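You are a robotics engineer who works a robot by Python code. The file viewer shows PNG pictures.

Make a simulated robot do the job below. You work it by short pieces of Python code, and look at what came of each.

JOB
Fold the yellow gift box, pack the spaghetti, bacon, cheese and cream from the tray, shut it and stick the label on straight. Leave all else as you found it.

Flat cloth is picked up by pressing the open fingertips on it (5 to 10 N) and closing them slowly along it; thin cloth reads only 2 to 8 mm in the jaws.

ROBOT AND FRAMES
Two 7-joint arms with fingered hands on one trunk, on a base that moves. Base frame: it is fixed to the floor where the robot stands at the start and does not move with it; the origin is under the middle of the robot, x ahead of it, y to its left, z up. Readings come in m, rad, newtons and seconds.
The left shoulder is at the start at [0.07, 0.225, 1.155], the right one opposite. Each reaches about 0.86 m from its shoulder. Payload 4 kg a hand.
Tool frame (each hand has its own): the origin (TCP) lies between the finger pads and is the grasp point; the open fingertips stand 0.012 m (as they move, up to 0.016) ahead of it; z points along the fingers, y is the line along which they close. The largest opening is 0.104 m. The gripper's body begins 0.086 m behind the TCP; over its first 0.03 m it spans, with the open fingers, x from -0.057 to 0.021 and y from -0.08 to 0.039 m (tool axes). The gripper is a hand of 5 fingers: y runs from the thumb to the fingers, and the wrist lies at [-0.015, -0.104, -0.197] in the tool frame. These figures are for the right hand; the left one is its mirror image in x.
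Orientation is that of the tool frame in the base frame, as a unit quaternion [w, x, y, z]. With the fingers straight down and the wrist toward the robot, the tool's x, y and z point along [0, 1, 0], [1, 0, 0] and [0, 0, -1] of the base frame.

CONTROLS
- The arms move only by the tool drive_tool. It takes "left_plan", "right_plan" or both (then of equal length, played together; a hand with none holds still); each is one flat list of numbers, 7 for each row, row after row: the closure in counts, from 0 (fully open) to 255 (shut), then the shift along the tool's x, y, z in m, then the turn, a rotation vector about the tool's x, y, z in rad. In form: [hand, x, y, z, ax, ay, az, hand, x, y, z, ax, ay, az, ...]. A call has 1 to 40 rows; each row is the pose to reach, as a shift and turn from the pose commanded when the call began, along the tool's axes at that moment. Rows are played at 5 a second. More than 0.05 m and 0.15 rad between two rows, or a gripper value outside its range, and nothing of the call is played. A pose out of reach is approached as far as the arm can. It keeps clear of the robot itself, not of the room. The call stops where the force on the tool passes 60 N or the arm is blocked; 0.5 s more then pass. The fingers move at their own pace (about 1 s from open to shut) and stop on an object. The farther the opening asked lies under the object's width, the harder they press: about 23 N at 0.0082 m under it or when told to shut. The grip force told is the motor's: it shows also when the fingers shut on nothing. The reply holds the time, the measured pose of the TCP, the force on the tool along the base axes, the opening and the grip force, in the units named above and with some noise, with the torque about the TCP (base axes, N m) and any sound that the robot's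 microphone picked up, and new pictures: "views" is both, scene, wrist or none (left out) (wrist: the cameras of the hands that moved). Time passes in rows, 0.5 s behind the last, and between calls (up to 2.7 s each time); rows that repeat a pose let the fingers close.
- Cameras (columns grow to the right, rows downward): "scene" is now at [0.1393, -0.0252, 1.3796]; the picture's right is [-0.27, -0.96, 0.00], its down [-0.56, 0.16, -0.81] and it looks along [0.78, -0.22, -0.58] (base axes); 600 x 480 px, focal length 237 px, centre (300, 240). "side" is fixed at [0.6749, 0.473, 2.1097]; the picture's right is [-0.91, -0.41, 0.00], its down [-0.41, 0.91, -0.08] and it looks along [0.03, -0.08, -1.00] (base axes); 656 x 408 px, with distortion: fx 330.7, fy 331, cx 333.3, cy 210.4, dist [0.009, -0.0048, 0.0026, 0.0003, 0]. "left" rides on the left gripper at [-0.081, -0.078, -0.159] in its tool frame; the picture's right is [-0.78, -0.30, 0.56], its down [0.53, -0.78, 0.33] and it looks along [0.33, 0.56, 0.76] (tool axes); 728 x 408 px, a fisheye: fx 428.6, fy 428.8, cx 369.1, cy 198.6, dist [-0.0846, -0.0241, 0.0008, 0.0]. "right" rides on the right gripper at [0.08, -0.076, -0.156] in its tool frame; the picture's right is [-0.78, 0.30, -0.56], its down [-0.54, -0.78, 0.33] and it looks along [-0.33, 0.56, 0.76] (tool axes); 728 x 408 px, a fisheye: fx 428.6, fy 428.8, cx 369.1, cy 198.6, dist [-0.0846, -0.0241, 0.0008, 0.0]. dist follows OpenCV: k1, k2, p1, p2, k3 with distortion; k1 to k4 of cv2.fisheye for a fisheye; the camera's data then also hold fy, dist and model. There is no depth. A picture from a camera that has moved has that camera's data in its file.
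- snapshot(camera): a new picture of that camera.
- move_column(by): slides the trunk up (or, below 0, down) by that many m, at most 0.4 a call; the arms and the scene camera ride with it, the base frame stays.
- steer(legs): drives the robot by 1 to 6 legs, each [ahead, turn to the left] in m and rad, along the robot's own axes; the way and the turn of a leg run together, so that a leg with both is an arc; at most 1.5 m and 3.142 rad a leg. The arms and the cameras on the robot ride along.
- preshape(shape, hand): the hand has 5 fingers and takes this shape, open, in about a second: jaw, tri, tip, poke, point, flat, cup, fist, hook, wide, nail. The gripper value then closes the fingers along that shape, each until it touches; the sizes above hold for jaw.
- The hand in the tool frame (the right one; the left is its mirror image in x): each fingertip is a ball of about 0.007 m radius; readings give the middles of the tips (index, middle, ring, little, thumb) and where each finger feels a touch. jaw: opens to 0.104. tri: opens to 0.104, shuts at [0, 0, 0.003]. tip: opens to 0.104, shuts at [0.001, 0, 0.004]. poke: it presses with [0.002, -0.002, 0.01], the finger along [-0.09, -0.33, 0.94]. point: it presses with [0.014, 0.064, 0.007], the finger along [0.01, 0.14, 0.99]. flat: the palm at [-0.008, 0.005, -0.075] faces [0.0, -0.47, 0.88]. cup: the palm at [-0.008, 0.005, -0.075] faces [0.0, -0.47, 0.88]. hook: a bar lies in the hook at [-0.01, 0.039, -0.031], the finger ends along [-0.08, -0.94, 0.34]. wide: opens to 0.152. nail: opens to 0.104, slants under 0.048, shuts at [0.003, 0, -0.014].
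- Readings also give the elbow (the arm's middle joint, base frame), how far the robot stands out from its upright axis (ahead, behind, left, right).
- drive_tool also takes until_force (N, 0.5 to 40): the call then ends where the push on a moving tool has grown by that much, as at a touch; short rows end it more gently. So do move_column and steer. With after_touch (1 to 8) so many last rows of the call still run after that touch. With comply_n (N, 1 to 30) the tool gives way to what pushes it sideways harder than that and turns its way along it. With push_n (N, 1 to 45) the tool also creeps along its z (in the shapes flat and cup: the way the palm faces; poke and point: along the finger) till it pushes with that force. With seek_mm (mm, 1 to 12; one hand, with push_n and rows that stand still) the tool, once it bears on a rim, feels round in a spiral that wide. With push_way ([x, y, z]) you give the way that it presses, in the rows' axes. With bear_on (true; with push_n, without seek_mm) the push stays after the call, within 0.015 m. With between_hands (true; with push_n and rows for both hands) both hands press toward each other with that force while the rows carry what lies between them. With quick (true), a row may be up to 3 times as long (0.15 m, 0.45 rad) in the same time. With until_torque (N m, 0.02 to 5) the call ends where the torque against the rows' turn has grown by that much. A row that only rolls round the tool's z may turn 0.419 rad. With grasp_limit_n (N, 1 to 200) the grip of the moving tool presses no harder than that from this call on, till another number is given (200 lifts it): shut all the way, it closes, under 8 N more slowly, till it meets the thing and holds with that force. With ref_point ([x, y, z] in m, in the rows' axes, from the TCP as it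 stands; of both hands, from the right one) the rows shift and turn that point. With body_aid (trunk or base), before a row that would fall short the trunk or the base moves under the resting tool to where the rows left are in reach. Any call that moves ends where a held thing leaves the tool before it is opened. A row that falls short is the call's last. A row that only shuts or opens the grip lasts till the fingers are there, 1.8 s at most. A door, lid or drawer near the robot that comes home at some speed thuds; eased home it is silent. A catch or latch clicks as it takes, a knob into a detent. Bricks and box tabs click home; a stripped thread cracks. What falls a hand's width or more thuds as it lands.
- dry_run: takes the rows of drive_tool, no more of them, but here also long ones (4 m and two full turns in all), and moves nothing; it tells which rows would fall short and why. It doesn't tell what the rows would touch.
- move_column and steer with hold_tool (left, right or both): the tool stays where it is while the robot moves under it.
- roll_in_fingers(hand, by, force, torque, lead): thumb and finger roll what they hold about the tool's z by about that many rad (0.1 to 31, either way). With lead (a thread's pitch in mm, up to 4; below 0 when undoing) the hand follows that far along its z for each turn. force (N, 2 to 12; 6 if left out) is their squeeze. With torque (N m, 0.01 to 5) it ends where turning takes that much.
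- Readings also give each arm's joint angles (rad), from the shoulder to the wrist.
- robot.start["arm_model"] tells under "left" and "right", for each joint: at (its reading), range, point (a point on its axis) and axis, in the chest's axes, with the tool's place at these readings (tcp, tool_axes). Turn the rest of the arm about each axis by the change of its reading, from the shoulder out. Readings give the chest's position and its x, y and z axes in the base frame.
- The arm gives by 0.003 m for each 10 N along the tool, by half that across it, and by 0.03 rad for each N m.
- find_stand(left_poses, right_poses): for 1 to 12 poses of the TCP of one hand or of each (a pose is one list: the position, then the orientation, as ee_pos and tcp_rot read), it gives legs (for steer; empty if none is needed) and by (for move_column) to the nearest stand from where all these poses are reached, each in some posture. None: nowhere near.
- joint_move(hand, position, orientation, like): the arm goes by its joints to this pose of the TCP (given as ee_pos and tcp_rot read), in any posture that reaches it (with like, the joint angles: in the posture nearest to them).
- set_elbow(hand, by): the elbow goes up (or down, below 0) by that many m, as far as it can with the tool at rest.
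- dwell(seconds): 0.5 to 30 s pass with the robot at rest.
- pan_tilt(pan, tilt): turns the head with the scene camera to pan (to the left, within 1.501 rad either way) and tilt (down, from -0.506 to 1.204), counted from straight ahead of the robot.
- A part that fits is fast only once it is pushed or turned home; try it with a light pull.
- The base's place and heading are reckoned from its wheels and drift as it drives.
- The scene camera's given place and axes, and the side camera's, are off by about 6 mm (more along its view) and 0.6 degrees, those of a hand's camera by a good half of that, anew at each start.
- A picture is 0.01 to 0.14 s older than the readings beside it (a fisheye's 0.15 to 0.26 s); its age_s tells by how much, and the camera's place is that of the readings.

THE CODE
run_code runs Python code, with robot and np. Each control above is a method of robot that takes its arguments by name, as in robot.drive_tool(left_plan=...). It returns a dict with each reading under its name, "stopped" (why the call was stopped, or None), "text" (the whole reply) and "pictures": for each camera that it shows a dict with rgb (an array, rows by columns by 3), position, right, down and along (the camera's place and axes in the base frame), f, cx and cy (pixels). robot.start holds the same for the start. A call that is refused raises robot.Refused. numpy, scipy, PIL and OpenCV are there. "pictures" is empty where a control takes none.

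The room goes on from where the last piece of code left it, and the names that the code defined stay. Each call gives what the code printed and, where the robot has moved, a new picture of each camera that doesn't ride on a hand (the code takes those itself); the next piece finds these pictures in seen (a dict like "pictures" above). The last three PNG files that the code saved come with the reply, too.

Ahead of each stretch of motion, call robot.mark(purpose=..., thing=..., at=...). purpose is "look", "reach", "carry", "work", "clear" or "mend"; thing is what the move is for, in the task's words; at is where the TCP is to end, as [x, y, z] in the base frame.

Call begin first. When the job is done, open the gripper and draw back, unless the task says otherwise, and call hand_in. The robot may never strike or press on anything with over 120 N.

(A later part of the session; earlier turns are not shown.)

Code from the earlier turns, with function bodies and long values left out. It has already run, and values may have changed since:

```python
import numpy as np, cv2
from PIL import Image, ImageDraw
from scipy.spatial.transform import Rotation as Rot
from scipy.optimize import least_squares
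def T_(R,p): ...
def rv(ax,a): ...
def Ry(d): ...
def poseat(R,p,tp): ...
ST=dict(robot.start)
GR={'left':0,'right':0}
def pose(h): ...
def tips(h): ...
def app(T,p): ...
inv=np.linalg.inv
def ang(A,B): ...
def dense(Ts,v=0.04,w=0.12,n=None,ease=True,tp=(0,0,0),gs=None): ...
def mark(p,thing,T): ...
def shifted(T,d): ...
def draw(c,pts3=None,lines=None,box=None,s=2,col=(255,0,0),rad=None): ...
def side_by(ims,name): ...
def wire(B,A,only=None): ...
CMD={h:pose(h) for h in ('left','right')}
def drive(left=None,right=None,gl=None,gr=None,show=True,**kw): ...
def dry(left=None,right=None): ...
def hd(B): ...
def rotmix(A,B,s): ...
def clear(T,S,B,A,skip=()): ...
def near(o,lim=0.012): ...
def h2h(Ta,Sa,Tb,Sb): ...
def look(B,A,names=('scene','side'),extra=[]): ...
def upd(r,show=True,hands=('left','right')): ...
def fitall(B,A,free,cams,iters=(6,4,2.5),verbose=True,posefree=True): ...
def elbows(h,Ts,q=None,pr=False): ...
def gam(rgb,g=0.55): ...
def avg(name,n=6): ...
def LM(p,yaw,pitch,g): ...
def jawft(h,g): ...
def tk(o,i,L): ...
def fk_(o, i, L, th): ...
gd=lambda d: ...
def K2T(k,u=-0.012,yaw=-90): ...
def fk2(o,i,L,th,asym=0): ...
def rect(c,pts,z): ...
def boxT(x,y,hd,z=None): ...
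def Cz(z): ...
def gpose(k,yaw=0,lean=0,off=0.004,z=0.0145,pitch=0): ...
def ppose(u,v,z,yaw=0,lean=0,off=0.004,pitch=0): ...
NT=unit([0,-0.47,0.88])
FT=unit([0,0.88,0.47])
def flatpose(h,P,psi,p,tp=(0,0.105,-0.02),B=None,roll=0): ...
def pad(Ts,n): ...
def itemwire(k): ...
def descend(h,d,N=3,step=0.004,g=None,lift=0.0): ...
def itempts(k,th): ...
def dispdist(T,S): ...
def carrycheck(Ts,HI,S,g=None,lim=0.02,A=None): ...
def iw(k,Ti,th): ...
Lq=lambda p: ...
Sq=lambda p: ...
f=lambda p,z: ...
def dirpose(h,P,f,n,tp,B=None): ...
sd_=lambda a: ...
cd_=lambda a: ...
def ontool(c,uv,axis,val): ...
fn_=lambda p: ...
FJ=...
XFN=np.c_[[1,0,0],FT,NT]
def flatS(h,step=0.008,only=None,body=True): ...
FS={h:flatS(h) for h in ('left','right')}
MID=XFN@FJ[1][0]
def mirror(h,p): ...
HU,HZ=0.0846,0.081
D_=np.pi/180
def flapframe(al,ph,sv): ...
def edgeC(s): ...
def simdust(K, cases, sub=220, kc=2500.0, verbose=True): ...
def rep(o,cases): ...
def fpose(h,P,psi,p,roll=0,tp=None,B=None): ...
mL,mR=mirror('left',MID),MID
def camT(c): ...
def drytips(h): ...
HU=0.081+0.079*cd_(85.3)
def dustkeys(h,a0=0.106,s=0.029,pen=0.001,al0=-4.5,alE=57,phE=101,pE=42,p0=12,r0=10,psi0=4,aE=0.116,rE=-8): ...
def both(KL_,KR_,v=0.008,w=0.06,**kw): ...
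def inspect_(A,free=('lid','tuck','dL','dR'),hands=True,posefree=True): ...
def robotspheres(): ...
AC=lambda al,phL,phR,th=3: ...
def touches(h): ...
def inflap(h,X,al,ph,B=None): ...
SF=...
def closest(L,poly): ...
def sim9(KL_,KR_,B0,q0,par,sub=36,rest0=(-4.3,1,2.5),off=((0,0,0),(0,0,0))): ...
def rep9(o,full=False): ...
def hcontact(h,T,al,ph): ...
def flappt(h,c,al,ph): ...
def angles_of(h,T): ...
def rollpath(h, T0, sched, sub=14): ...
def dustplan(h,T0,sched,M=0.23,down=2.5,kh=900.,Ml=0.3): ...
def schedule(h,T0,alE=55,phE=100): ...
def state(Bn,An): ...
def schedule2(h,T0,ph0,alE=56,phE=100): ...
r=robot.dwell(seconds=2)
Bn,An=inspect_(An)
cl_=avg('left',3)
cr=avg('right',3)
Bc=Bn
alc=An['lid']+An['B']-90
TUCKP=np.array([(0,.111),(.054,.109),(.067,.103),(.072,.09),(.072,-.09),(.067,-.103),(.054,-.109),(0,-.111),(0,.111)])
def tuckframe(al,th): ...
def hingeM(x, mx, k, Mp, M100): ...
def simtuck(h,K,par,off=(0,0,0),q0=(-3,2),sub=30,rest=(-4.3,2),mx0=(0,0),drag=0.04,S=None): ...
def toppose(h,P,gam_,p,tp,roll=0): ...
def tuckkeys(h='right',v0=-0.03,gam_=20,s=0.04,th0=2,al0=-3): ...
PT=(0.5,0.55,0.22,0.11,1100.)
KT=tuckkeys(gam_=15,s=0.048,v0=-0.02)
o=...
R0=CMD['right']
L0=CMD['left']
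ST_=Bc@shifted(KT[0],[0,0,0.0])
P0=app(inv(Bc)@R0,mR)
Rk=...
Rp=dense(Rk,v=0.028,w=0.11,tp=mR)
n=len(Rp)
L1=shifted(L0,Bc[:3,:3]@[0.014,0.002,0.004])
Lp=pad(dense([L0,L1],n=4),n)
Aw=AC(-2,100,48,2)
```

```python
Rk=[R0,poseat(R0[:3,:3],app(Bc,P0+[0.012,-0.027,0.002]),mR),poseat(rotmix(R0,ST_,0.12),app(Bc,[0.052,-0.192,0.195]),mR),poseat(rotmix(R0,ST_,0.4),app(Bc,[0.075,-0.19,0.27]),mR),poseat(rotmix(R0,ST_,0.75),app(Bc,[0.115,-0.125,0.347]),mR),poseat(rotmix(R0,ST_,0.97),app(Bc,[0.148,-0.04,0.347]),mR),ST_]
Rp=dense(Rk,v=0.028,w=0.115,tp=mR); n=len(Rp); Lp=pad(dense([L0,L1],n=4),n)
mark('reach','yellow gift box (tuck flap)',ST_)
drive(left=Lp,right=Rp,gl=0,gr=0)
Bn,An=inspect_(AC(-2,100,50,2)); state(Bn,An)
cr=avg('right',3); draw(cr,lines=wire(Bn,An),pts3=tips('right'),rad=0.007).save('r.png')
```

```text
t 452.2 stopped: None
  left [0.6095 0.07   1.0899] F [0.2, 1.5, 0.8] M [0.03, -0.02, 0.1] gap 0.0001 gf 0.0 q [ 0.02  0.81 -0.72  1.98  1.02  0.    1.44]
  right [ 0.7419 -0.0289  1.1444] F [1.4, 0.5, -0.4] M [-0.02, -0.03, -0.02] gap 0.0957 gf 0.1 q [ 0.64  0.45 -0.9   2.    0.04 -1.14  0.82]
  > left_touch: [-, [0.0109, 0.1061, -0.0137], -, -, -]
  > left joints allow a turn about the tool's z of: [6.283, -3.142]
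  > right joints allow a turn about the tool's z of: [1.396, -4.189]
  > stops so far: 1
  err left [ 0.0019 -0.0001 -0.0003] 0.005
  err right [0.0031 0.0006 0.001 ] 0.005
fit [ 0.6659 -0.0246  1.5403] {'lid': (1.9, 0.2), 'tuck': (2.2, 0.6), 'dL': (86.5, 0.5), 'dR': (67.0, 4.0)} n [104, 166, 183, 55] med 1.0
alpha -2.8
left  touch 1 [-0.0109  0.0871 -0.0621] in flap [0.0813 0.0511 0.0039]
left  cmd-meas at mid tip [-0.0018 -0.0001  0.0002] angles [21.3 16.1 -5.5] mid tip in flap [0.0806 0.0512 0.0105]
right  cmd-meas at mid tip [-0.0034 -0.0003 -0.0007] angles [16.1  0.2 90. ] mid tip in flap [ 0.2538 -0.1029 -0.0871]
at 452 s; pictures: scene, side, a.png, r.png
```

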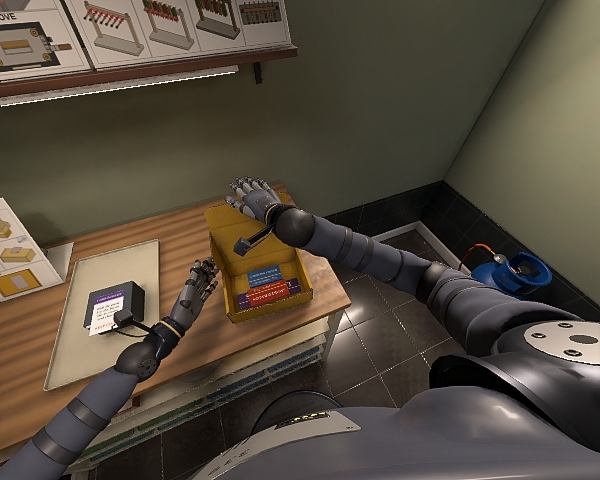

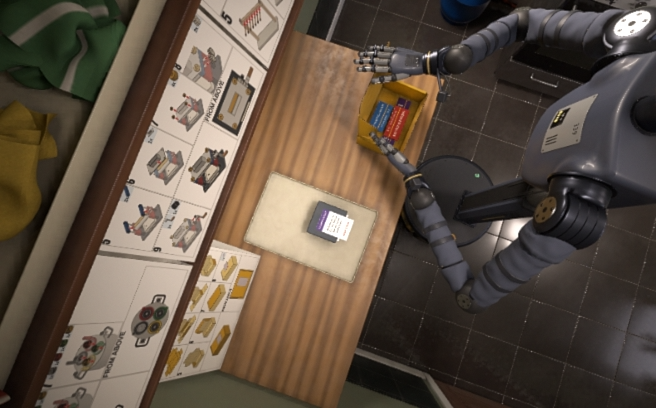

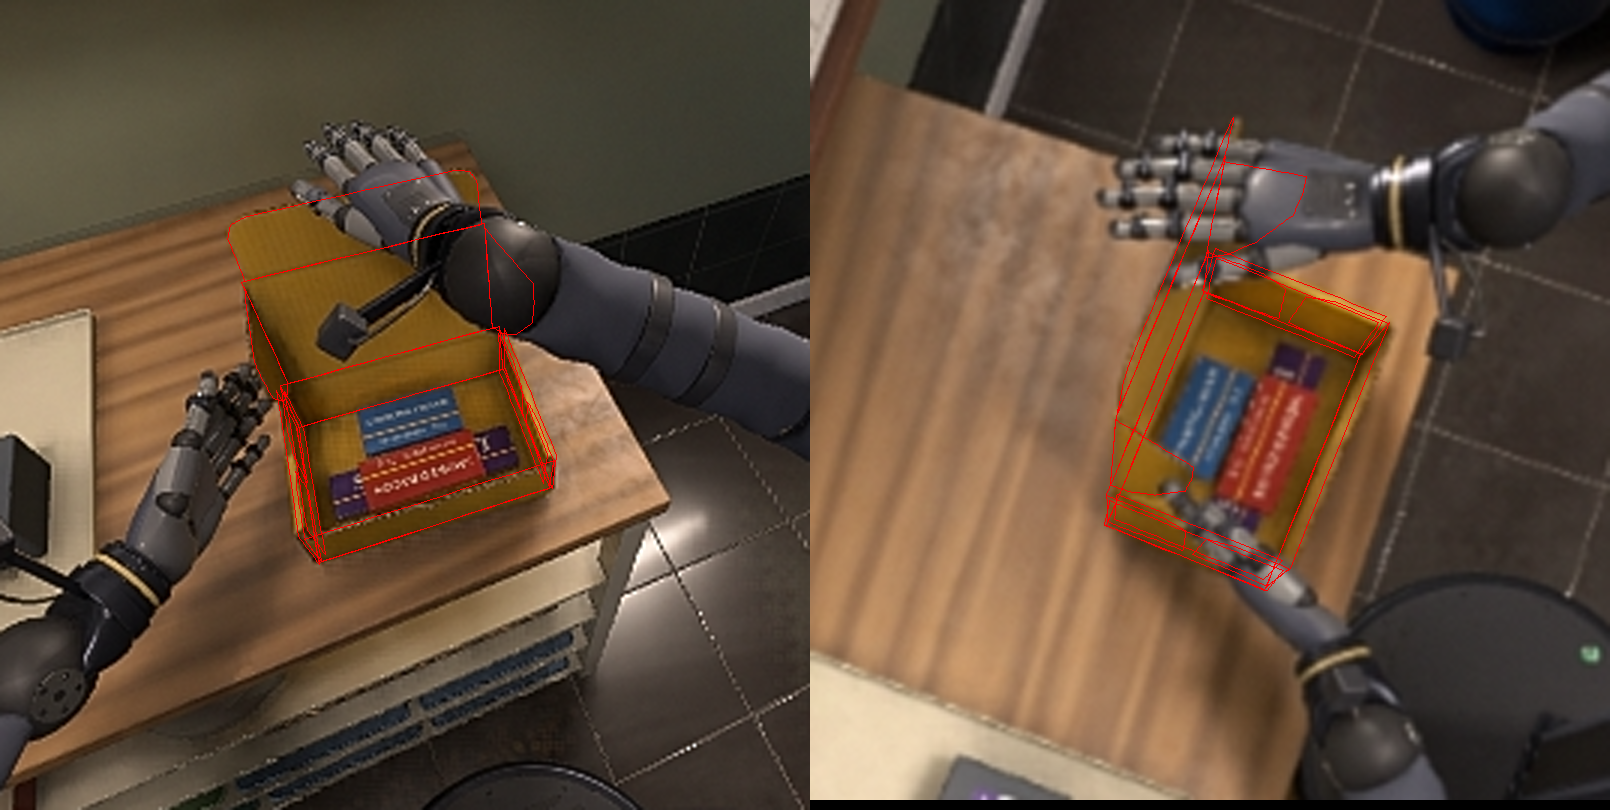

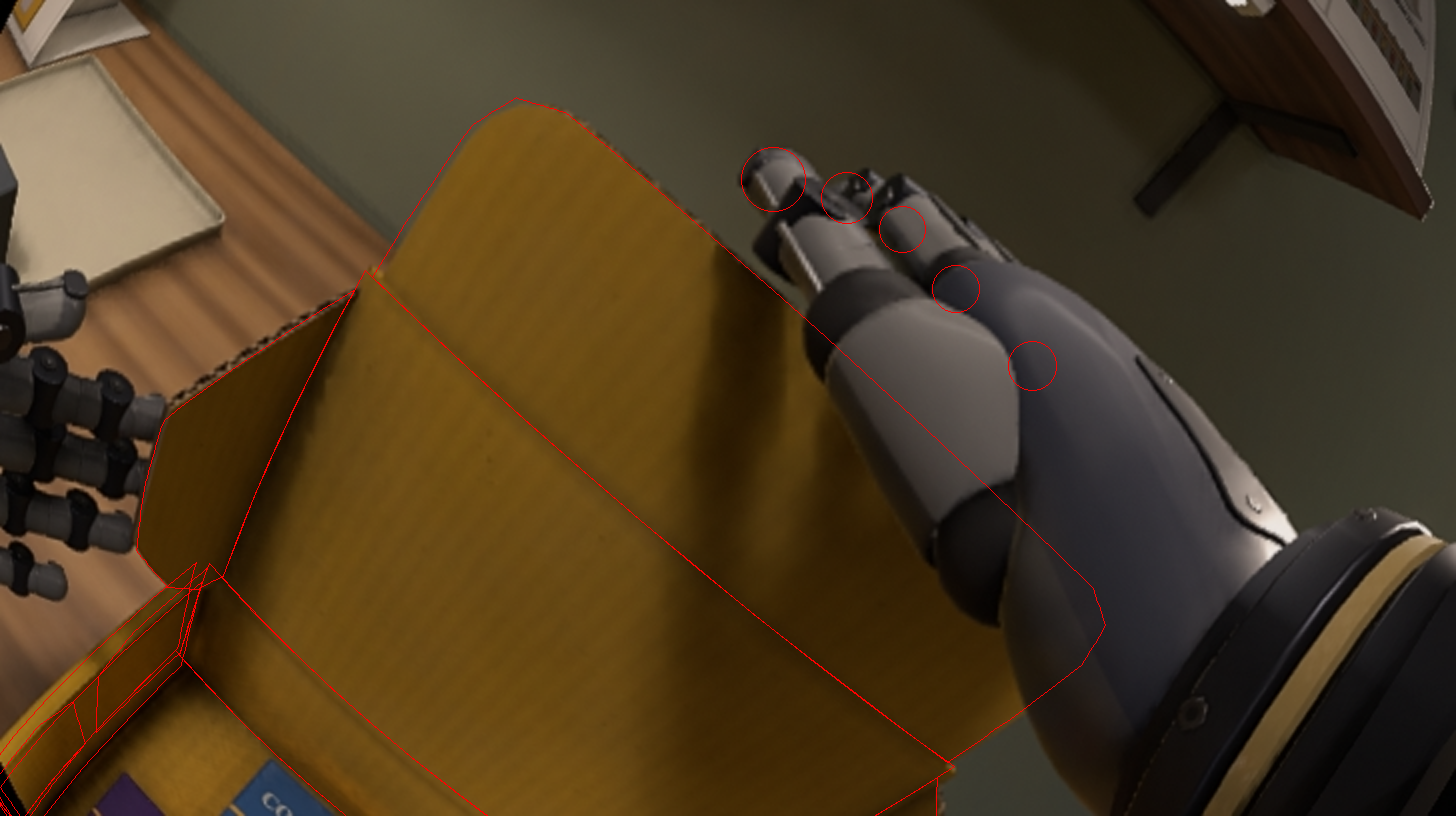

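```python
import os,glob,inspect
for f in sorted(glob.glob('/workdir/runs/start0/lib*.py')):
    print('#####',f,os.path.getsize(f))
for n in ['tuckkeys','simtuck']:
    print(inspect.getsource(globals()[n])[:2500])
Bc=Bn
print(An, hd(Bn))
Bn,An=inspect_(An)
```

```text
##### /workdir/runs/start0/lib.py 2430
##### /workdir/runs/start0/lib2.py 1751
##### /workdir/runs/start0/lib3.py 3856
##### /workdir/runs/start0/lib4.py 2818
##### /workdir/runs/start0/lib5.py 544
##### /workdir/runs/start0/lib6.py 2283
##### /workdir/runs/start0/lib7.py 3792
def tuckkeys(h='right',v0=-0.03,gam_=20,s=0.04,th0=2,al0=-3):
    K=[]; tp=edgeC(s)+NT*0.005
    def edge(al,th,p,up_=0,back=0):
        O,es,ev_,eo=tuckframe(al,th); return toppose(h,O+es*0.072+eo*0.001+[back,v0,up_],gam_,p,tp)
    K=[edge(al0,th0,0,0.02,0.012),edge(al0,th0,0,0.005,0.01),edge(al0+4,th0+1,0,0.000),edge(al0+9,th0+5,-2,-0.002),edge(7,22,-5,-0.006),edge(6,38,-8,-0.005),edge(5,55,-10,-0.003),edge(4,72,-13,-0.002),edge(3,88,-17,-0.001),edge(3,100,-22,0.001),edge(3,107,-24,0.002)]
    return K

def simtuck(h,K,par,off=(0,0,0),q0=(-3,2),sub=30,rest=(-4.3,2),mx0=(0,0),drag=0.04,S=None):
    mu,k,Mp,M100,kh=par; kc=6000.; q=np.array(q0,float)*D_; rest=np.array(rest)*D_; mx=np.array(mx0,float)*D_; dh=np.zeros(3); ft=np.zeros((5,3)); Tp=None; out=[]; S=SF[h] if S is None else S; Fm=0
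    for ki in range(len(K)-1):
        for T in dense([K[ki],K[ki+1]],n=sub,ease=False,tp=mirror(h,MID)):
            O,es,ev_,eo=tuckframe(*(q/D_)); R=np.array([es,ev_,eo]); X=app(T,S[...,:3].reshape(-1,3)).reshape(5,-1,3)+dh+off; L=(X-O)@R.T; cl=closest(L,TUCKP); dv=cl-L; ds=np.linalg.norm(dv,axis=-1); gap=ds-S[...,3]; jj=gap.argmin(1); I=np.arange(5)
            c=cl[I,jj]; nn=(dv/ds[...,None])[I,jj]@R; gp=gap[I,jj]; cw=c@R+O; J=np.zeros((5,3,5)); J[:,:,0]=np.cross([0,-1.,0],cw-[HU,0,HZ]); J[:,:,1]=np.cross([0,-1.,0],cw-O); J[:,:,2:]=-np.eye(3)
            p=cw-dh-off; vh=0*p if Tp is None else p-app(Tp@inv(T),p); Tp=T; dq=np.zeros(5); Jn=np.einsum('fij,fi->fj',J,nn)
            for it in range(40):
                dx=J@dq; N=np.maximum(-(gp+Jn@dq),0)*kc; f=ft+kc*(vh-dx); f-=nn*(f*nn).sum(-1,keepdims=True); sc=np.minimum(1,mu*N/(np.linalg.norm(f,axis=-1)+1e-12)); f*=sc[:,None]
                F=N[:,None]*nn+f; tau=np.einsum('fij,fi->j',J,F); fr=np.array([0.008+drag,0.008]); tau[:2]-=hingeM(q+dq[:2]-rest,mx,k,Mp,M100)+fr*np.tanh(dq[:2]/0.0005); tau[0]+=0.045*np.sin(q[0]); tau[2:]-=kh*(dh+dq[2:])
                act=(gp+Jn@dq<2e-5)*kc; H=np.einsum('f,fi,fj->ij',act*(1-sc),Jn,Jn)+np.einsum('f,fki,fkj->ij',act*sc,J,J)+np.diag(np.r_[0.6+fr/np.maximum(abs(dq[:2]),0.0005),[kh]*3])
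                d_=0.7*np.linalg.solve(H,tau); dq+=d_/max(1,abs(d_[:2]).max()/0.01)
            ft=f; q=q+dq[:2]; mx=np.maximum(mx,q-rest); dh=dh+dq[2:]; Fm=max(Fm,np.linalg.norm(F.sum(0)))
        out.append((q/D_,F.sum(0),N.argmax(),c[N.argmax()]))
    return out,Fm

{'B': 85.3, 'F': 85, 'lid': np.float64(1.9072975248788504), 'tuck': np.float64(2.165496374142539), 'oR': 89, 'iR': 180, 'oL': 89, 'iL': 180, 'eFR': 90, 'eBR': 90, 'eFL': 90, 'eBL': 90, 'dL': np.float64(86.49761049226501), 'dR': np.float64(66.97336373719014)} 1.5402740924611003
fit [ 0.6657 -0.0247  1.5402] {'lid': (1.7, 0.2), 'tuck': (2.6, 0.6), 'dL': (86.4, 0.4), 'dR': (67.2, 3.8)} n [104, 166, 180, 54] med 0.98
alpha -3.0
at 452 s; pictures: a.png
```

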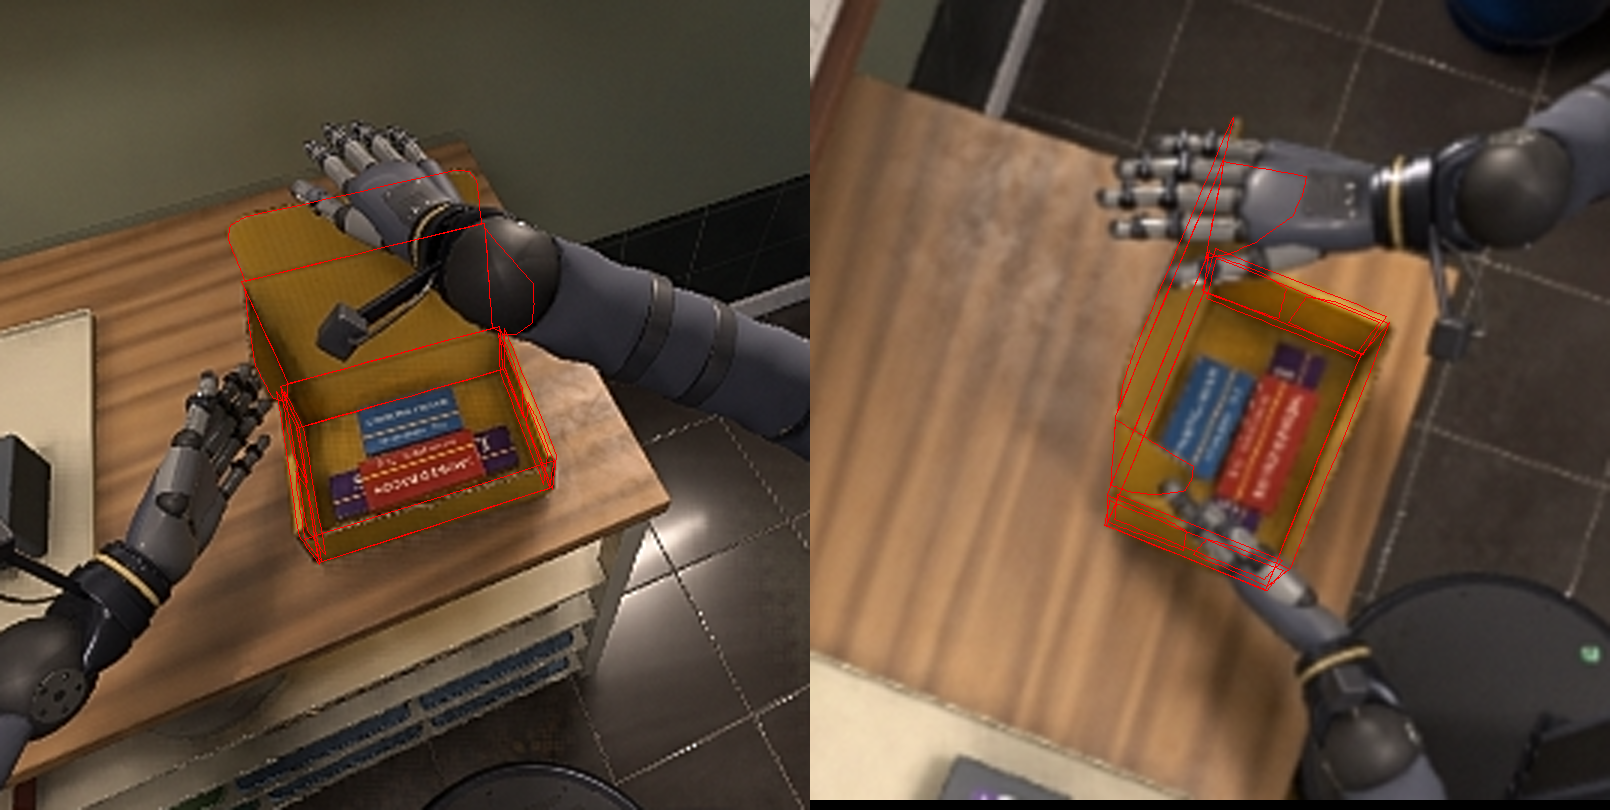

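```python
Bc=Bn
print(inv(Bc)@CMD['right'])
KT=tuckkeys(gam_=15,s=0.048,v0=-0.008)
print(KT[0])
for par in [(0.5,0.55,0.22,0.11,1000.),(0.8,0.55,0.22,0.11,1000.),(0.35,0.55,0.22,0.11,1000.)]:
    o,Fm=simtuck('right',KT,par)
    print(par,'Fm %.1f'%Fm)
    for q,F,i,c in o: print('   ',q.round(1),F.round(1),i,c.round(3))
Rp=dense([CMD['right']]+[Bc@T for T in KT[1:]],v=0.007,w=0.06,tp=mR); print(len(Rp))
print('h2h',min(h2h(T,FS['right'],CMD['left'],FS['left']) for T in Rp))
```

```text
[[-0.2803  0.8467  0.4522  0.073 ]
 [ 0.9599  0.2473  0.1321 -0.0068]
 [-0.      0.4711 -0.8821  0.2629]
 [ 0.      0.      0.      1.    ]]
[[-0.2588  0.852   0.4551  0.0727]
 [ 0.9659  0.2283  0.1219 -0.0087]
 [ 0.      0.4711 -0.8821  0.2629]
 [ 0.      0.      0.      1.    ]]
(0.5, 0.55, 0.22, 0.11, 1000.0) Fm 10.0
    [-3.3  2. ] [0. 0. 0.] 0 [0.072 0.011 0.001]
    [-1.8  4. ] [-0.4  0.  -1.7] 3 [ 0.072 -0.05   0.002]
    [3.4 7.2] [-0.2  0.  -4.1] 3 [ 0.072 -0.05   0.002]
    [ 5.7 18.8] [ 1.1  0.  -8.6] 3 [ 0.072 -0.05   0.002]
    [ 3.3 39.9] [ 1.5  0.  -6.1] 3 [ 0.072 -0.05   0.002]
    [ 1.8 58.1] [ 0.9  0.  -3.5] 3 [ 0.072 -0.05   0.002]
    [ 0.7 74.8] [ 0.8  0.  -2.5] 3 [ 0.072 -0.05   0.002]
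    [-0.3 90.6] [ 0.8  0.  -2.3] 3 [ 0.059 -0.049  0.002]
    [ -0.7 102.1] [ 0.5  0.  -2. ] 3 [ 0.058 -0.049  0.002]
    [ -1.  109.3] [ 0.5  0.  -1.8] 3 [ 0.057 -0.049  0.002]
(0.8, 0.55, 0.22, 0.11, 1000.0) Fm 10.0
    [-3.3  2. ] [0. 0. 0.] 0 [0.072 0.011 0.001]
    [-1.8  4. ] [-0.4  0.  -1.7] 3 [ 0.072 -0.05   0.002]
    [3.4 7.2] [-0.2  0.  -4.1] 3 [ 0.072 -0.05   0.002]
    [ 5.7 18.8] [ 1.1  0.  -8.6] 3 [ 0.072 -0.05   0.002]
    [ 3.3 39.8] [ 1.5  0.  -6.1] 3 [ 0.072 -0.05   0.002]
    [ 1.8 58.1] [ 0.9  0.  -3.5] 3 [ 0.072 -0.05   0.002]
    [ 0.7 74.8] [ 0.8  0.  -2.5] 3 [ 0.072 -0.05   0.002]
    [-0.3 90.6] [ 0.8  0.  -2.3] 3 [ 0.059 -0.049  0.002]
    [ -0.7 102.1] [ 0.5  0.  -2. ] 3 [ 0.058 -0.049  0.002]
    [ -1.  109.3] [ 0.5  0.  -1.8] 3 [ 0.057 -0.049  0.002]
(0.35, 0.55, 0.22, 0.11, 1000.0) Fm 9.8
    [-3.3  2. ] [0. 0. 0.] 0 [0.072 0.011 0.001]
    [-1.9  4. ] [-0.4  0.  -1.7] 3 [ 0.072 -0.05   0.002]
    [3.3 7.3] [-0.2  0.  -4.2] 3 [ 0.072 -0.05   0.002]
    [ 5.5 19.1] [ 1.1  0.  -8.7] 3 [ 0.072 -0.05   0.002]
    [ 3.4 39.8] [ 1.5  0.  -6.1] 3 [ 0.072 -0.05   0.002]
    [ 2.  58.1] [ 0.7  0.  -3.4] 3 [ 0.072 -0.05   0.002]
    [ 1.2 74.4] [ 0.8  0.  -2.5] 3 [ 0.072 -0.05   0.002]
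    [ 0.6 89.6] [ 0.7  0.  -2.4] 3 [ 0.056 -0.049  0.002]
    [  0.2 101.6] [ 0.5  0.  -2.1] 3 [ 0.055 -0.049  0.002]
    [ -0.  109.1] [ 0.5  0.  -1.9] 3 [ 0.055 -0.049  0.002]
29
h2h 0.09220491527330704
at 452 s; pictures: none, as the robot has not moved
```

```python
mark('work','tuck flap of the gift box',Bc@KT[-1])
RpAll=dense([CMD['right']]+[Bc@T for T in KT[1:]],v=0.007,w=0.06,tp=mR)
d6=[np.linalg.norm(T[:3,3]-(Bc@KT[6])[:3,3])+0.1*ang(T,Bc@KT[6]) for T in RpAll]; i6=int(np.argmin(d6)); print(i6,len(RpAll))
r=drive(right=RpAll[:i6+1],until_force=18)
print(r['text'][:900])
```

```text
18 29
t 457.5 stopped: stopped in row 19 (right hand): the force on the tool changed by as much as was asked; the commanded pose now lies on the row's line, as far along as the tool got
  right [ 0.654  -0.0321  1.1074] F [-1.8, -0.6, 10.5] M [-0.11, -0.53, -0.01] gap 0.0957 gf 0.1 q [ 0.28  0.52 -0.98  2.18 -0.55 -1.    1.01]
  > left_touch: [-, -, [0.0337, 0.0953, -0.0173], -, -]
  > right_touch: [[0.0125, 0.081, -0.0309], -, -, [-0.0547, 0.0648, -0.0407], -]
  > right joints allow a turn about the tool's z of: [1.222, -1.92]
  > stops so far: 1
  > stopped in row 19 (right hand): the force on the tool changed by as much as was asked; the commanded pose now lies on the row's line, as far along as the tool got
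time: 457.5
left_ee_pos: [0.6084, 0.071, 1.0903]
left_tcp_rot: [0.47, 0.355, 0.592, -0.551]
left_ft_force: [0.2, 1.0, -0.5]
left_torque: [0.04, 0.03, 0.04]
left_finger_gap: 0.0001
left_grasp_force: 0.1
left_shape: flat
left_fingertips: [[-0.0126, 0.0962, -0.0235], [0.0112, 0.1066, -0.0192], [0.0321, 0.0979, -0.0243], [0.0546, 0.0761, -0.0361], [-0.0403, 0.0561, -0.0474]]
left_touch: [-, -, [0.0337, 0.0953, -0.0173], -, -]
left_joint angles: [0.023, 0.813, -0.721, 1.977, 1.023, 0.0, 1.442]
left_elbow: [0.2522, 0.4559, 1.1636]
right_ee_pos: [0.654, -0.0321, 1.1074]
right_tcp_rot: [0.224, 0.556, 0.756, 0.263]
right_ft_force: [-1.8, -0.6, 10.5]
right_torque: [-0.11, -0.53, -0.01]
right_finger_gap: 0.0957
right_grasp_force: 0.1
right_shape: flat
right_fingertips: [[0.0121, 0.0942, -0.022], [-0.0115, 0.1063, -0.0183], [-0.0329, 0.0962, -0.023], [-0.0549, 0.0753, -0.0353], [0.0412, 0.056, -0.04
at 458 s; pictures: scene, side
```

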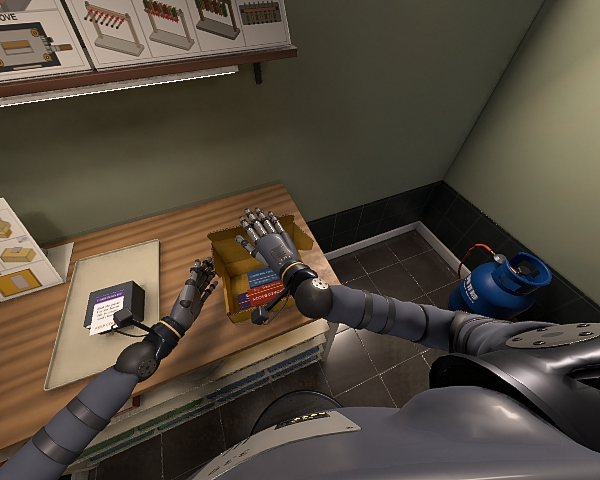

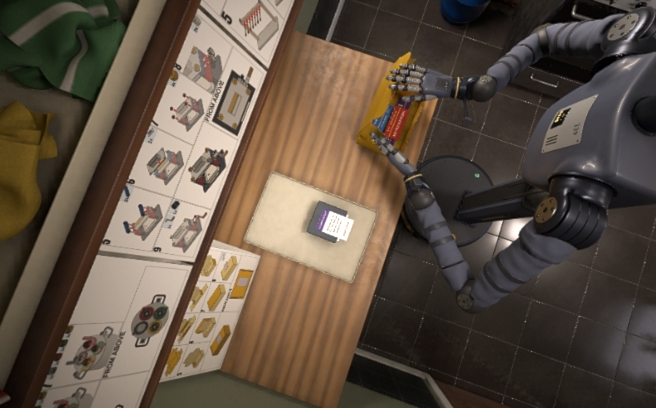

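```python
best=None
cams=[avg('scene',4),avg('side',4),avg('left',3),avg('right',3)]
for al,th in [(2,58),(8,25),(12,10),(15,5),(10,40)]:
    B_,A_=fitall(Bc,AC(al,86,67,th),['lid','tuck','dL','dR'],cams)
    print(al,th,'-> alpha %.1f'%(A_['lid']+A_['B']-90))
side_by([draw(cams[2],s=1.4),draw(cams[3],s=1.4)],'l.png')
look(Bc,None)
for i,t in touches('right'): print(i,app(inv(Bc)@pose('right'),t).round(4))
print(inv(Bc)@pose('right'), CMD['right'][:3,3]-RpAll[i6][:3,3])
```

```text
fit [ 0.6625 -0.0248  0.4922] {'lid': (14.3, 0.4), 'tuck': (25.0, 2.1), 'dL': (82.1, 0.4), 'dR': (42.2, 1.6)} n [38, 198, 80, 69] med 0.92
2 58 -> alpha 9.6
fit [ 0.662  -0.0243  0.198 ] {'lid': (16.7, 0.2), 'tuck': (10.9, 0.8), 'dL': (83.8, 0.4), 'dR': (54.5, 0.9)} n [38, 209, 101, 79] med 0.82
8 25 -> alpha 12.0
fit [ 0.6621 -0.0243  0.1932] {'lid': (16.8, 0.2), 'tuck': (10.8, 0.8), 'dL': (83.7, 0.4), 'dR': (54.4, 0.9)} n [38, 209, 103, 78] med 0.8
12 10 -> alpha 12.1
fit [ 0.662  -0.0243  0.2115] {'lid': (16.8, 0.2), 'tuck': (10.8, 0.8), 'dL': (83.8, 0.4), 'dR': (54.3, 0.9)} n [39, 208, 102, 79] med 0.81
15 5 -> alpha 12.1
fit [ 0.662  -0.0243  0.2089] {'lid': (16.7, 0.2), 'tuck': (11.0, 0.7), 'dL': (83.7, 0.4), 'dR': (54.5, 0.8)} n [35, 212, 105, 77] med 0.78
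10 40 -> alpha 12.0
0 [0.0244 0.0191 0.3022]
3 [ 0.0235 -0.0507  0.3023]
[[-0.2555  0.7291  0.6349 -0.0119]
 [ 0.9657  0.2239  0.1315 -0.007 ]
 [-0.0462  0.6467 -0.7613  0.2269]
 [ 0.      0.      0.      1.    ]] [0.0016 0.0017 0.0302]
at 458 s; pictures: a.png
```

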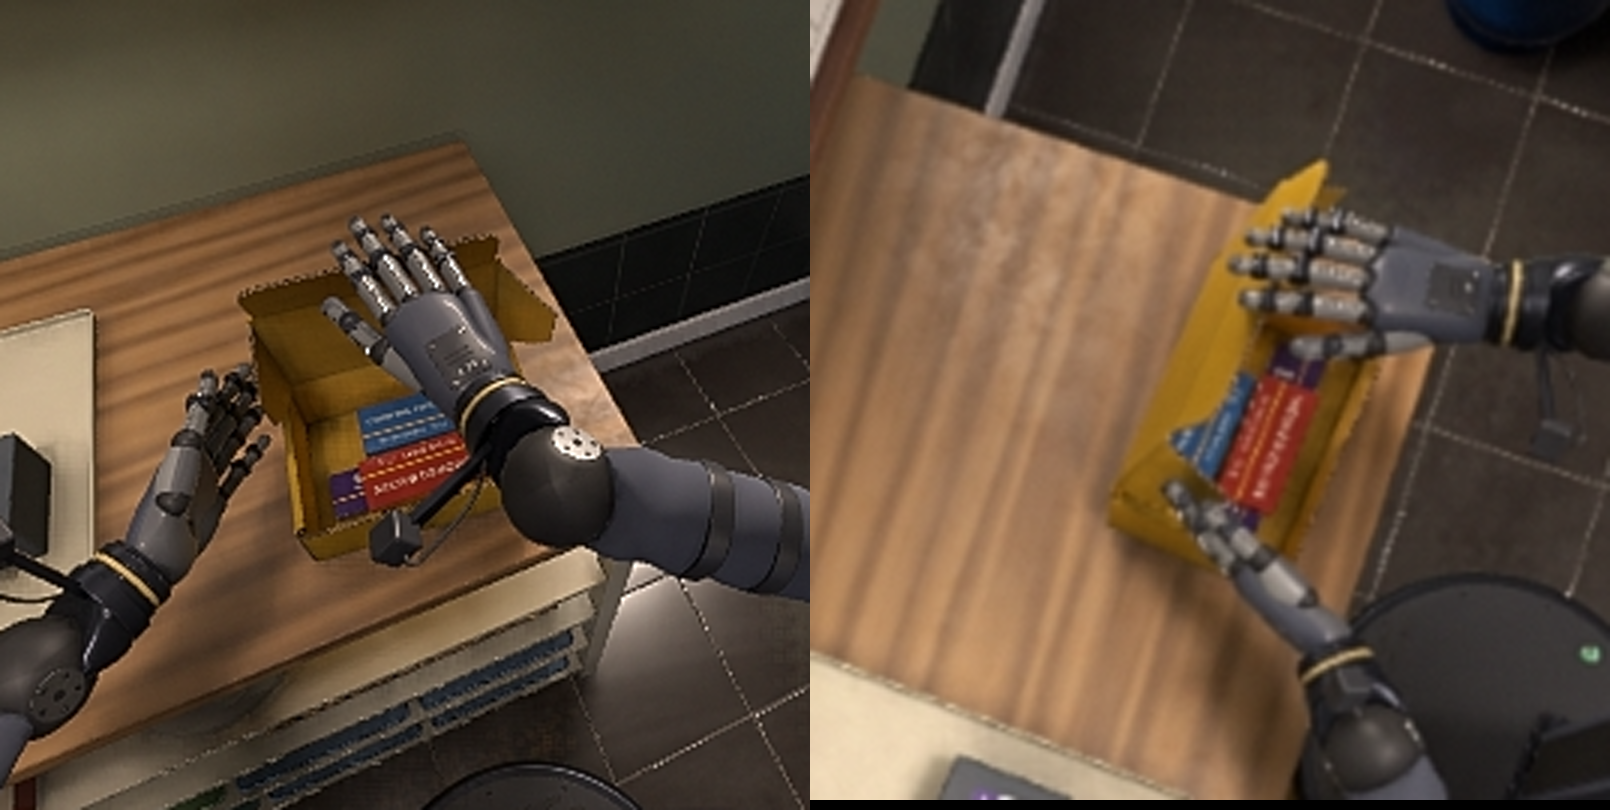

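```python
r=robot.dwell(seconds=1.0); upd(r)
Bn,An=inspect_(AC(12,84,54,11)); Bc=Bn
for h in ('left','right'): print(h,ST[h+'_ft_force'],ST[h+'_torque'])
for i,t in touches('right'): print(i,app(inv(Bc)@pose('right'),t).round(4), t@XFN)
print(np.array(ST['right_fingertips'])); print(drytips('right'))
print(robot.dry_run(right_plan=[0,0,0,0,0,0,0])['text'])
print(pose('right')[:3,3])
print([ (j[0]) for j in FJ])
```

```text
t 458.7 stopped: None
  left [0.6081 0.0705 1.0898] F [0.7, 0.9, 0.0] M [0.1, -0.05, 0.07] gap 0.0001 gf 0.1 q [ 0.03  0.82 -0.73  1.97  1.02  0.01  1.44]
  right [ 0.6536 -0.0328  1.1103] F [-3.3, -1.4, 12.9] M [-0.06, -0.68, -0.06] gap 0.0 gf 0.2 q [ 0.28  0.52 -0.98  2.18 -0.56 -1.    1.01]
  > left_mean force: [0.19, 0.91, 0.03]
  > left_touch: [-, -, [0.0335, 0.0964, -0.0192], -, -]
  > right_mean force: [-2.52, -1.27, 13.14]
  > right_touch: [[0.0114, 0.0792, -0.0271], -, -, [-0.053, 0.0626, -0.0354], -]
  > stops so far: 1
fit [ 0.6624 -0.0238  0.364 ] {'lid': (16.8, 0.2), 'tuck': (11.7, 0.8), 'dL': (83.3, 0.4), 'dR': (54.7, 0.8)} n [39, 206, 115, 76] med 0.88
alpha 12.1
left [0.7, 0.9, 0.0] [0.1, -0.05, 0.07]
right [-3.3, -1.4, 12.9] [-0.06, -0.68, -0.06]
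0 [0.0275 0.0171 0.3015] [ 0.0114  0.0571 -0.0612]
3 [ 0.0281 -0.05    0.3   ] [-0.053   0.0385 -0.0607]
[[ 0.0121  0.0942 -0.022 ]
 [-0.0108  0.1069 -0.02  ]
 [-0.0335  0.0968 -0.0232]
 [-0.0544  0.0729 -0.0337]
 [ 0.0412  0.056  -0.0465]]
[[ 0.708 -0.001  1.176]
 [ 0.726 -0.02   1.184]
 [ 0.722 -0.044  1.182]
 [ 0.705 -0.072  1.174]
 [ 0.657  0.014  1.17 ]]
every row is in reach
right fingertips at the last pose, as now bent (base frame): [[0.708, -0.001, 1.176], [0.726, -0.02, 1.184], [0.722, -0.044, 1.182], [0.705, -0.072, 1.174], [0.657, 0.014, 1.17]]
[ 0.6536 -0.0328  1.1103]
[(0.012, 0.0732, -0.068), (-0.0098, 0.0842, -0.068), (-0.0331, 0.0752, -0.0677), (-0.0545, 0.0493, -0.0677), (0.0398, 0.0282, -0.0677)]
at 459 s; pictures: scene, side, a.png
```

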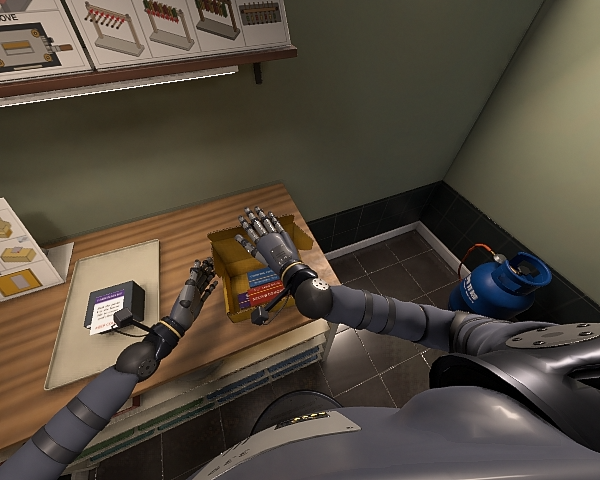

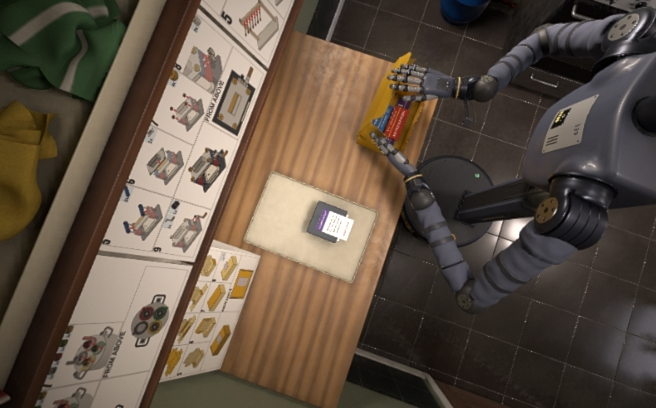

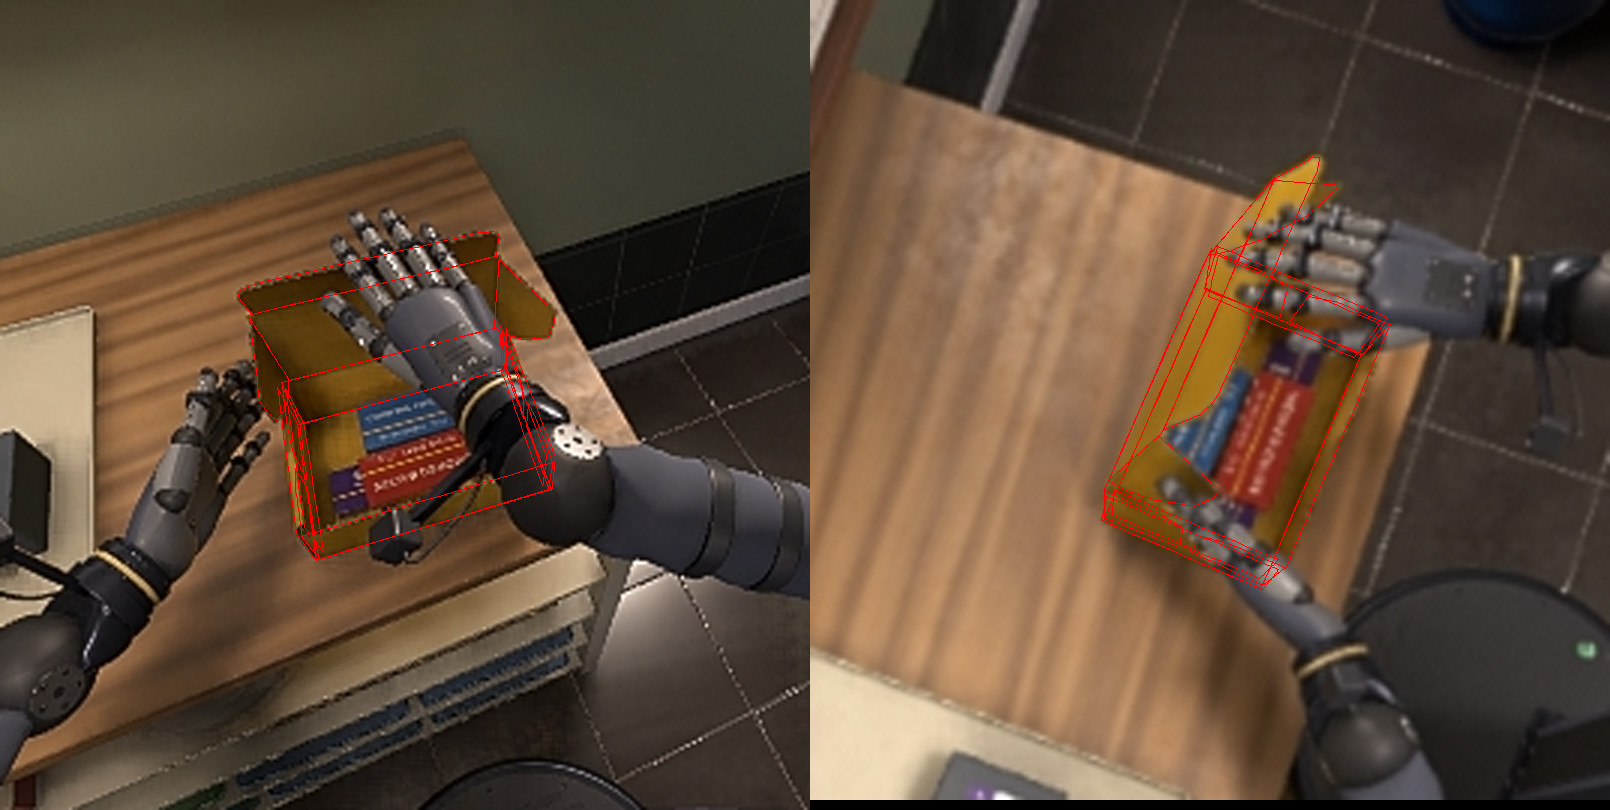

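```python
def truecmd(h):
    qs=[np.zeros(6)]+[np.r_[np.eye(3)[i]*s*0.08,0,0,0] for i in range(3) for s in (1,-1)]+[np.r_[0,0,0,np.eye(3)[i]*s*0.5] for i in range(3) for s in (1,-1)]
    obs=[]
    for q in qs:
        t=robot.dry_run(**{h+'_plan':[GR[h]]+[float(x) for x in q]})['text']
        if '(base frame):' not in t or not t.startswith('every row'): continue
        obs.append((T_(Rot.from_rotvec(q[3:]).as_matrix(),q[:3]),np.array(eval(t.split('(base frame):')[1].strip().split('\n')[0]))))
    T0=pose(h); f0=np.array(ST[h+'_fingertips'])
    def f(x):
        T=T0@T_(Rot.from_rotvec(x[3:6]).as_matrix(),x[:3]); ft=f0+x[6:].reshape(5,3)
        return np.r_[np.concatenate([(app(T@D,ft)-o).ravel() for D,o in obs]),x[6:]*0.05]
    o=least_squares(f,np.zeros(21)); x=o.x
    return T0@T_(Rot.from_rotvec(x[3:6]).as_matrix(),x[:3]),f0+x[6:].reshape(5,3),len(obs),abs(o.fun).max()
Tc,ftc,n_,e_=truecmd('right'); print(n_,e_); print(Tc); print('vs CMD',Tc[:3,3]-CMD['right'][:3,3],ang(Tc,CMD['right'])); print('vs meas',Tc[:3,3]-pose('right')[:3,3],ang(Tc,pose('right'))); print((ftc@XFN).round(4))
Tl_,ftl,n_,e_=truecmd('left'); print(n_,e_,'left vs CMD',Tl_[:3,3]-CMD['left'][:3,3],ang(Tl_,CMD['left']))
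```

```text
13 0.0005831302988350551
[[-0.2812  0.7376  0.6139  0.6557]
 [ 0.9586  0.2455  0.1442 -0.0324]
 [-0.0444  0.629  -0.7761  1.1006]
 [ 0.      0.      0.      1.    ]]
vs CMD [ 0.0017 -0.0003 -0.0068] 0.023170101010086416
vs meas [ 0.0021  0.0004 -0.0097] 0.03263374976342121
[[ 0.0119  0.0725 -0.0635]
 [-0.0111  0.0851 -0.0677]
 [-0.0331  0.0743 -0.0667]
 [-0.0552  0.049  -0.0633]
 [ 0.0406  0.0272 -0.0677]]
13 0.0005769006271987287 left vs CMD [ 0.0016  0.0012 -0.0006] 0.004984890087274373
at 459 s; pictures: scene, side
```

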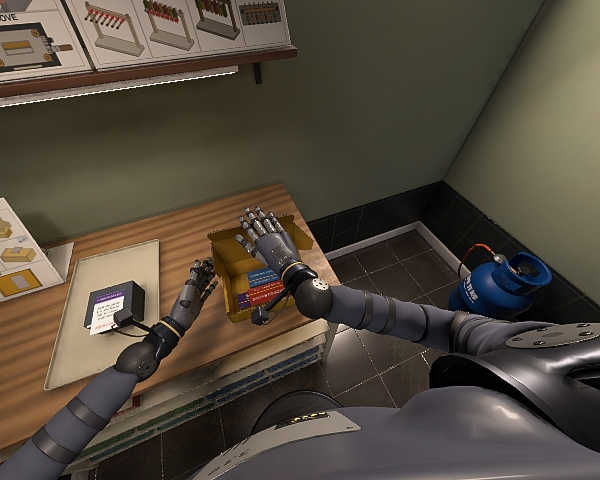

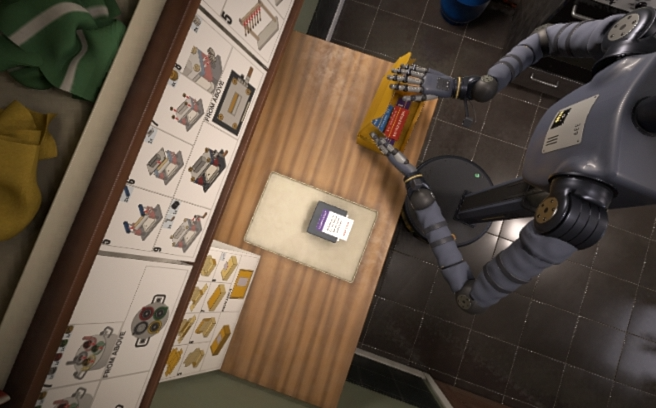

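```python
CMD['right']=Tc.copy()
Tm=inv(Bc)@pose('right'); Tb=inv(Bc)@Tc
O,es,ev_,eo=tuckframe(12.1,11.5); E0=O+es*0.072+[0,-0.015,0]
tpE=app(inv(Tm),E0); print('edge in hand',tpE@XFN,'cmd edge offset',app(Tb,tpE)-E0)
f_=Tb[:3,:3]@FT; p0=np.degrees(np.arctan2(-f_[2],f_[0])); print('pitch',p0)
def ek(al,th,p,dz,du=0):
    O,es,ev_,eo=tuckframe(al,th); return poseat(Ry(p-p0)@Tb[:3,:3],O+es*0.072+[du,-0.015,dz],tpE)
K2=[Tb,ek(9,23,p0+2,-0.016,0.003),ek(6.5,38,p0+2,-0.010,0.003),ek(5,55,p0+1,-0.006,0.003),ek(4,72,-12,-0.004,0.003),ek(3,88,-16,-0.003,0.004),ek(3,100,-21,-0.002,0.004),ek(3,108,-24,-0.001,0.004)]
for T in K2: print(app(T,tpE).round(4))
for par in [(0.5,np.array([0.9,1.25]),np.array([0.36,0.48]),np.array([0.18,0.24]),1300.),(0.3,np.array([0.9,1.25]),np.array([0.36,0.48]),np.array([0.18,0.24]),1300.),(0.5,np.array([0.6,1.25]),np.array([0.24,0.48]),np.array([0.12,0.24]),1300.),(0.5,np.array([0.9,1.25]),np.array([0.36,0.6]),np.array([0.18,0.3]),1300.)]:
    o,Fm=simtuck('right',[Tb]+K2,par,q0=(12,11.5),off=(0,0,-0.002))
    print(par,'Fm %.1f'%Fm)
    for q,F,i,c in o: print('   ',q.round(1),F.round(1),i,c.round(3))
```

```text
edge in hand [-0.0188  0.0462 -0.0622] cmd edge offset [ 0.0044  0.0006 -0.0108]
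pitch -11.362966422319834
[ 0.0299 -0.0144  0.2906]
[ 0.0276 -0.015   0.2821]
[ 0.0221 -0.015   0.2793]
[ 0.0143 -0.015   0.2684]
[ 0.0096 -0.015   0.252 ]
[ 0.0112 -0.015   0.2345]
[ 0.013  -0.015   0.2206]
[ 0.016 -0.015  0.212]
code254:15: RuntimeWarning: invalid value encountered in divide
  c=cl[I,jj]; nn=(dv/ds[...,None])[I,jj]@R; gp=gap[I,jj]; cw=c@R+O; J=np.zeros((5,3,5)); J[:,:,0]=np.cross([0,-1.,0],cw-[HU,0,HZ]); J[:,:,1]=np.cross([0,-1.,0],cw-O); J[:,:,2:]=-np.eye(3)
(0.5, array([0.9 , 1.25]), array([0.36, 0.48]), array([0.18, 0.24]), 1300.0) Fm 0.0
    [nan nan] [nan nan nan] 0 [nan nan nan]
    [nan nan] [nan nan nan] 0 [nan nan nan]
    [nan nan] [nan nan nan] 0 [nan nan nan]
    [nan nan] [nan nan nan] 0 [nan nan nan]
    [nan nan] [nan nan nan] 0 [nan nan nan]
    [nan nan] [nan nan nan] 0 [nan nan nan]
    [nan nan] [nan nan nan] 0 [nan nan nan]
    [nan nan] [nan nan nan] 0 [nan nan nan]
(0.3, array([0.9 , 1.25]), array([0.36, 0.48]), array([0.18, 0.24]), 1300.0) Fm 0.0
    [nan nan] [nan nan nan] 0 [nan nan nan]
    [nan nan] [nan nan nan] 0 [nan nan nan]
    [nan nan] [nan nan nan] 0 [nan nan nan]
    [nan nan] [nan nan nan] 0 [nan nan nan]
    [nan nan] [nan nan nan] 0 [nan nan nan]
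    [nan nan] [nan nan nan] 0 [nan nan nan]
    [nan nan] [nan nan nan] 0 [nan nan nan]
    [nan nan] [nan nan nan] 0 [nan nan nan]
(0.5, array([0.6 , 1.25]), array([0.24, 0.48]), array([0.12, 0.24]), 1300.0) Fm 0.0
    [nan nan] [nan nan nan] 0 [nan nan nan]
    [nan nan] [nan nan nan] 0 [nan nan nan]
    [nan nan] [nan nan nan] 0 [nan nan nan]
    [nan nan] [nan nan nan] 0 [nan nan nan]
    [nan nan] [nan nan nan] 0 [nan nan nan]
    [nan nan] [nan nan nan] 0 [nan nan nan]
    [nan nan] [nan nan nan] 0 [nan nan nan]
    [nan nan] [nan nan nan] 0 [nan nan nan]
(0.5, array([0.9 , 1.25]), array([0.36, 0.6 ]), array([0.18, 0.3 ]), 1300.0) Fm 0.0
    [nan nan] [nan nan nan] 0 [nan nan nan]
    [nan nan] [nan nan nan] 0 [nan nan nan]
    [nan nan] [nan nan nan] 0 [nan nan nan]
    [nan nan] [nan nan nan] 0 [nan nan nan]
    [nan nan] [nan nan nan] 0 [nan nan nan]
    [nan nan] [nan nan nan] 0 [nan nan nan]
    [nan nan] [nan nan nan] 0 [nan nan nan]
    [nan nan] [nan nan nan] 0 [nan nan nan]
at 459 s; pictures: none, as the robot has not moved
```

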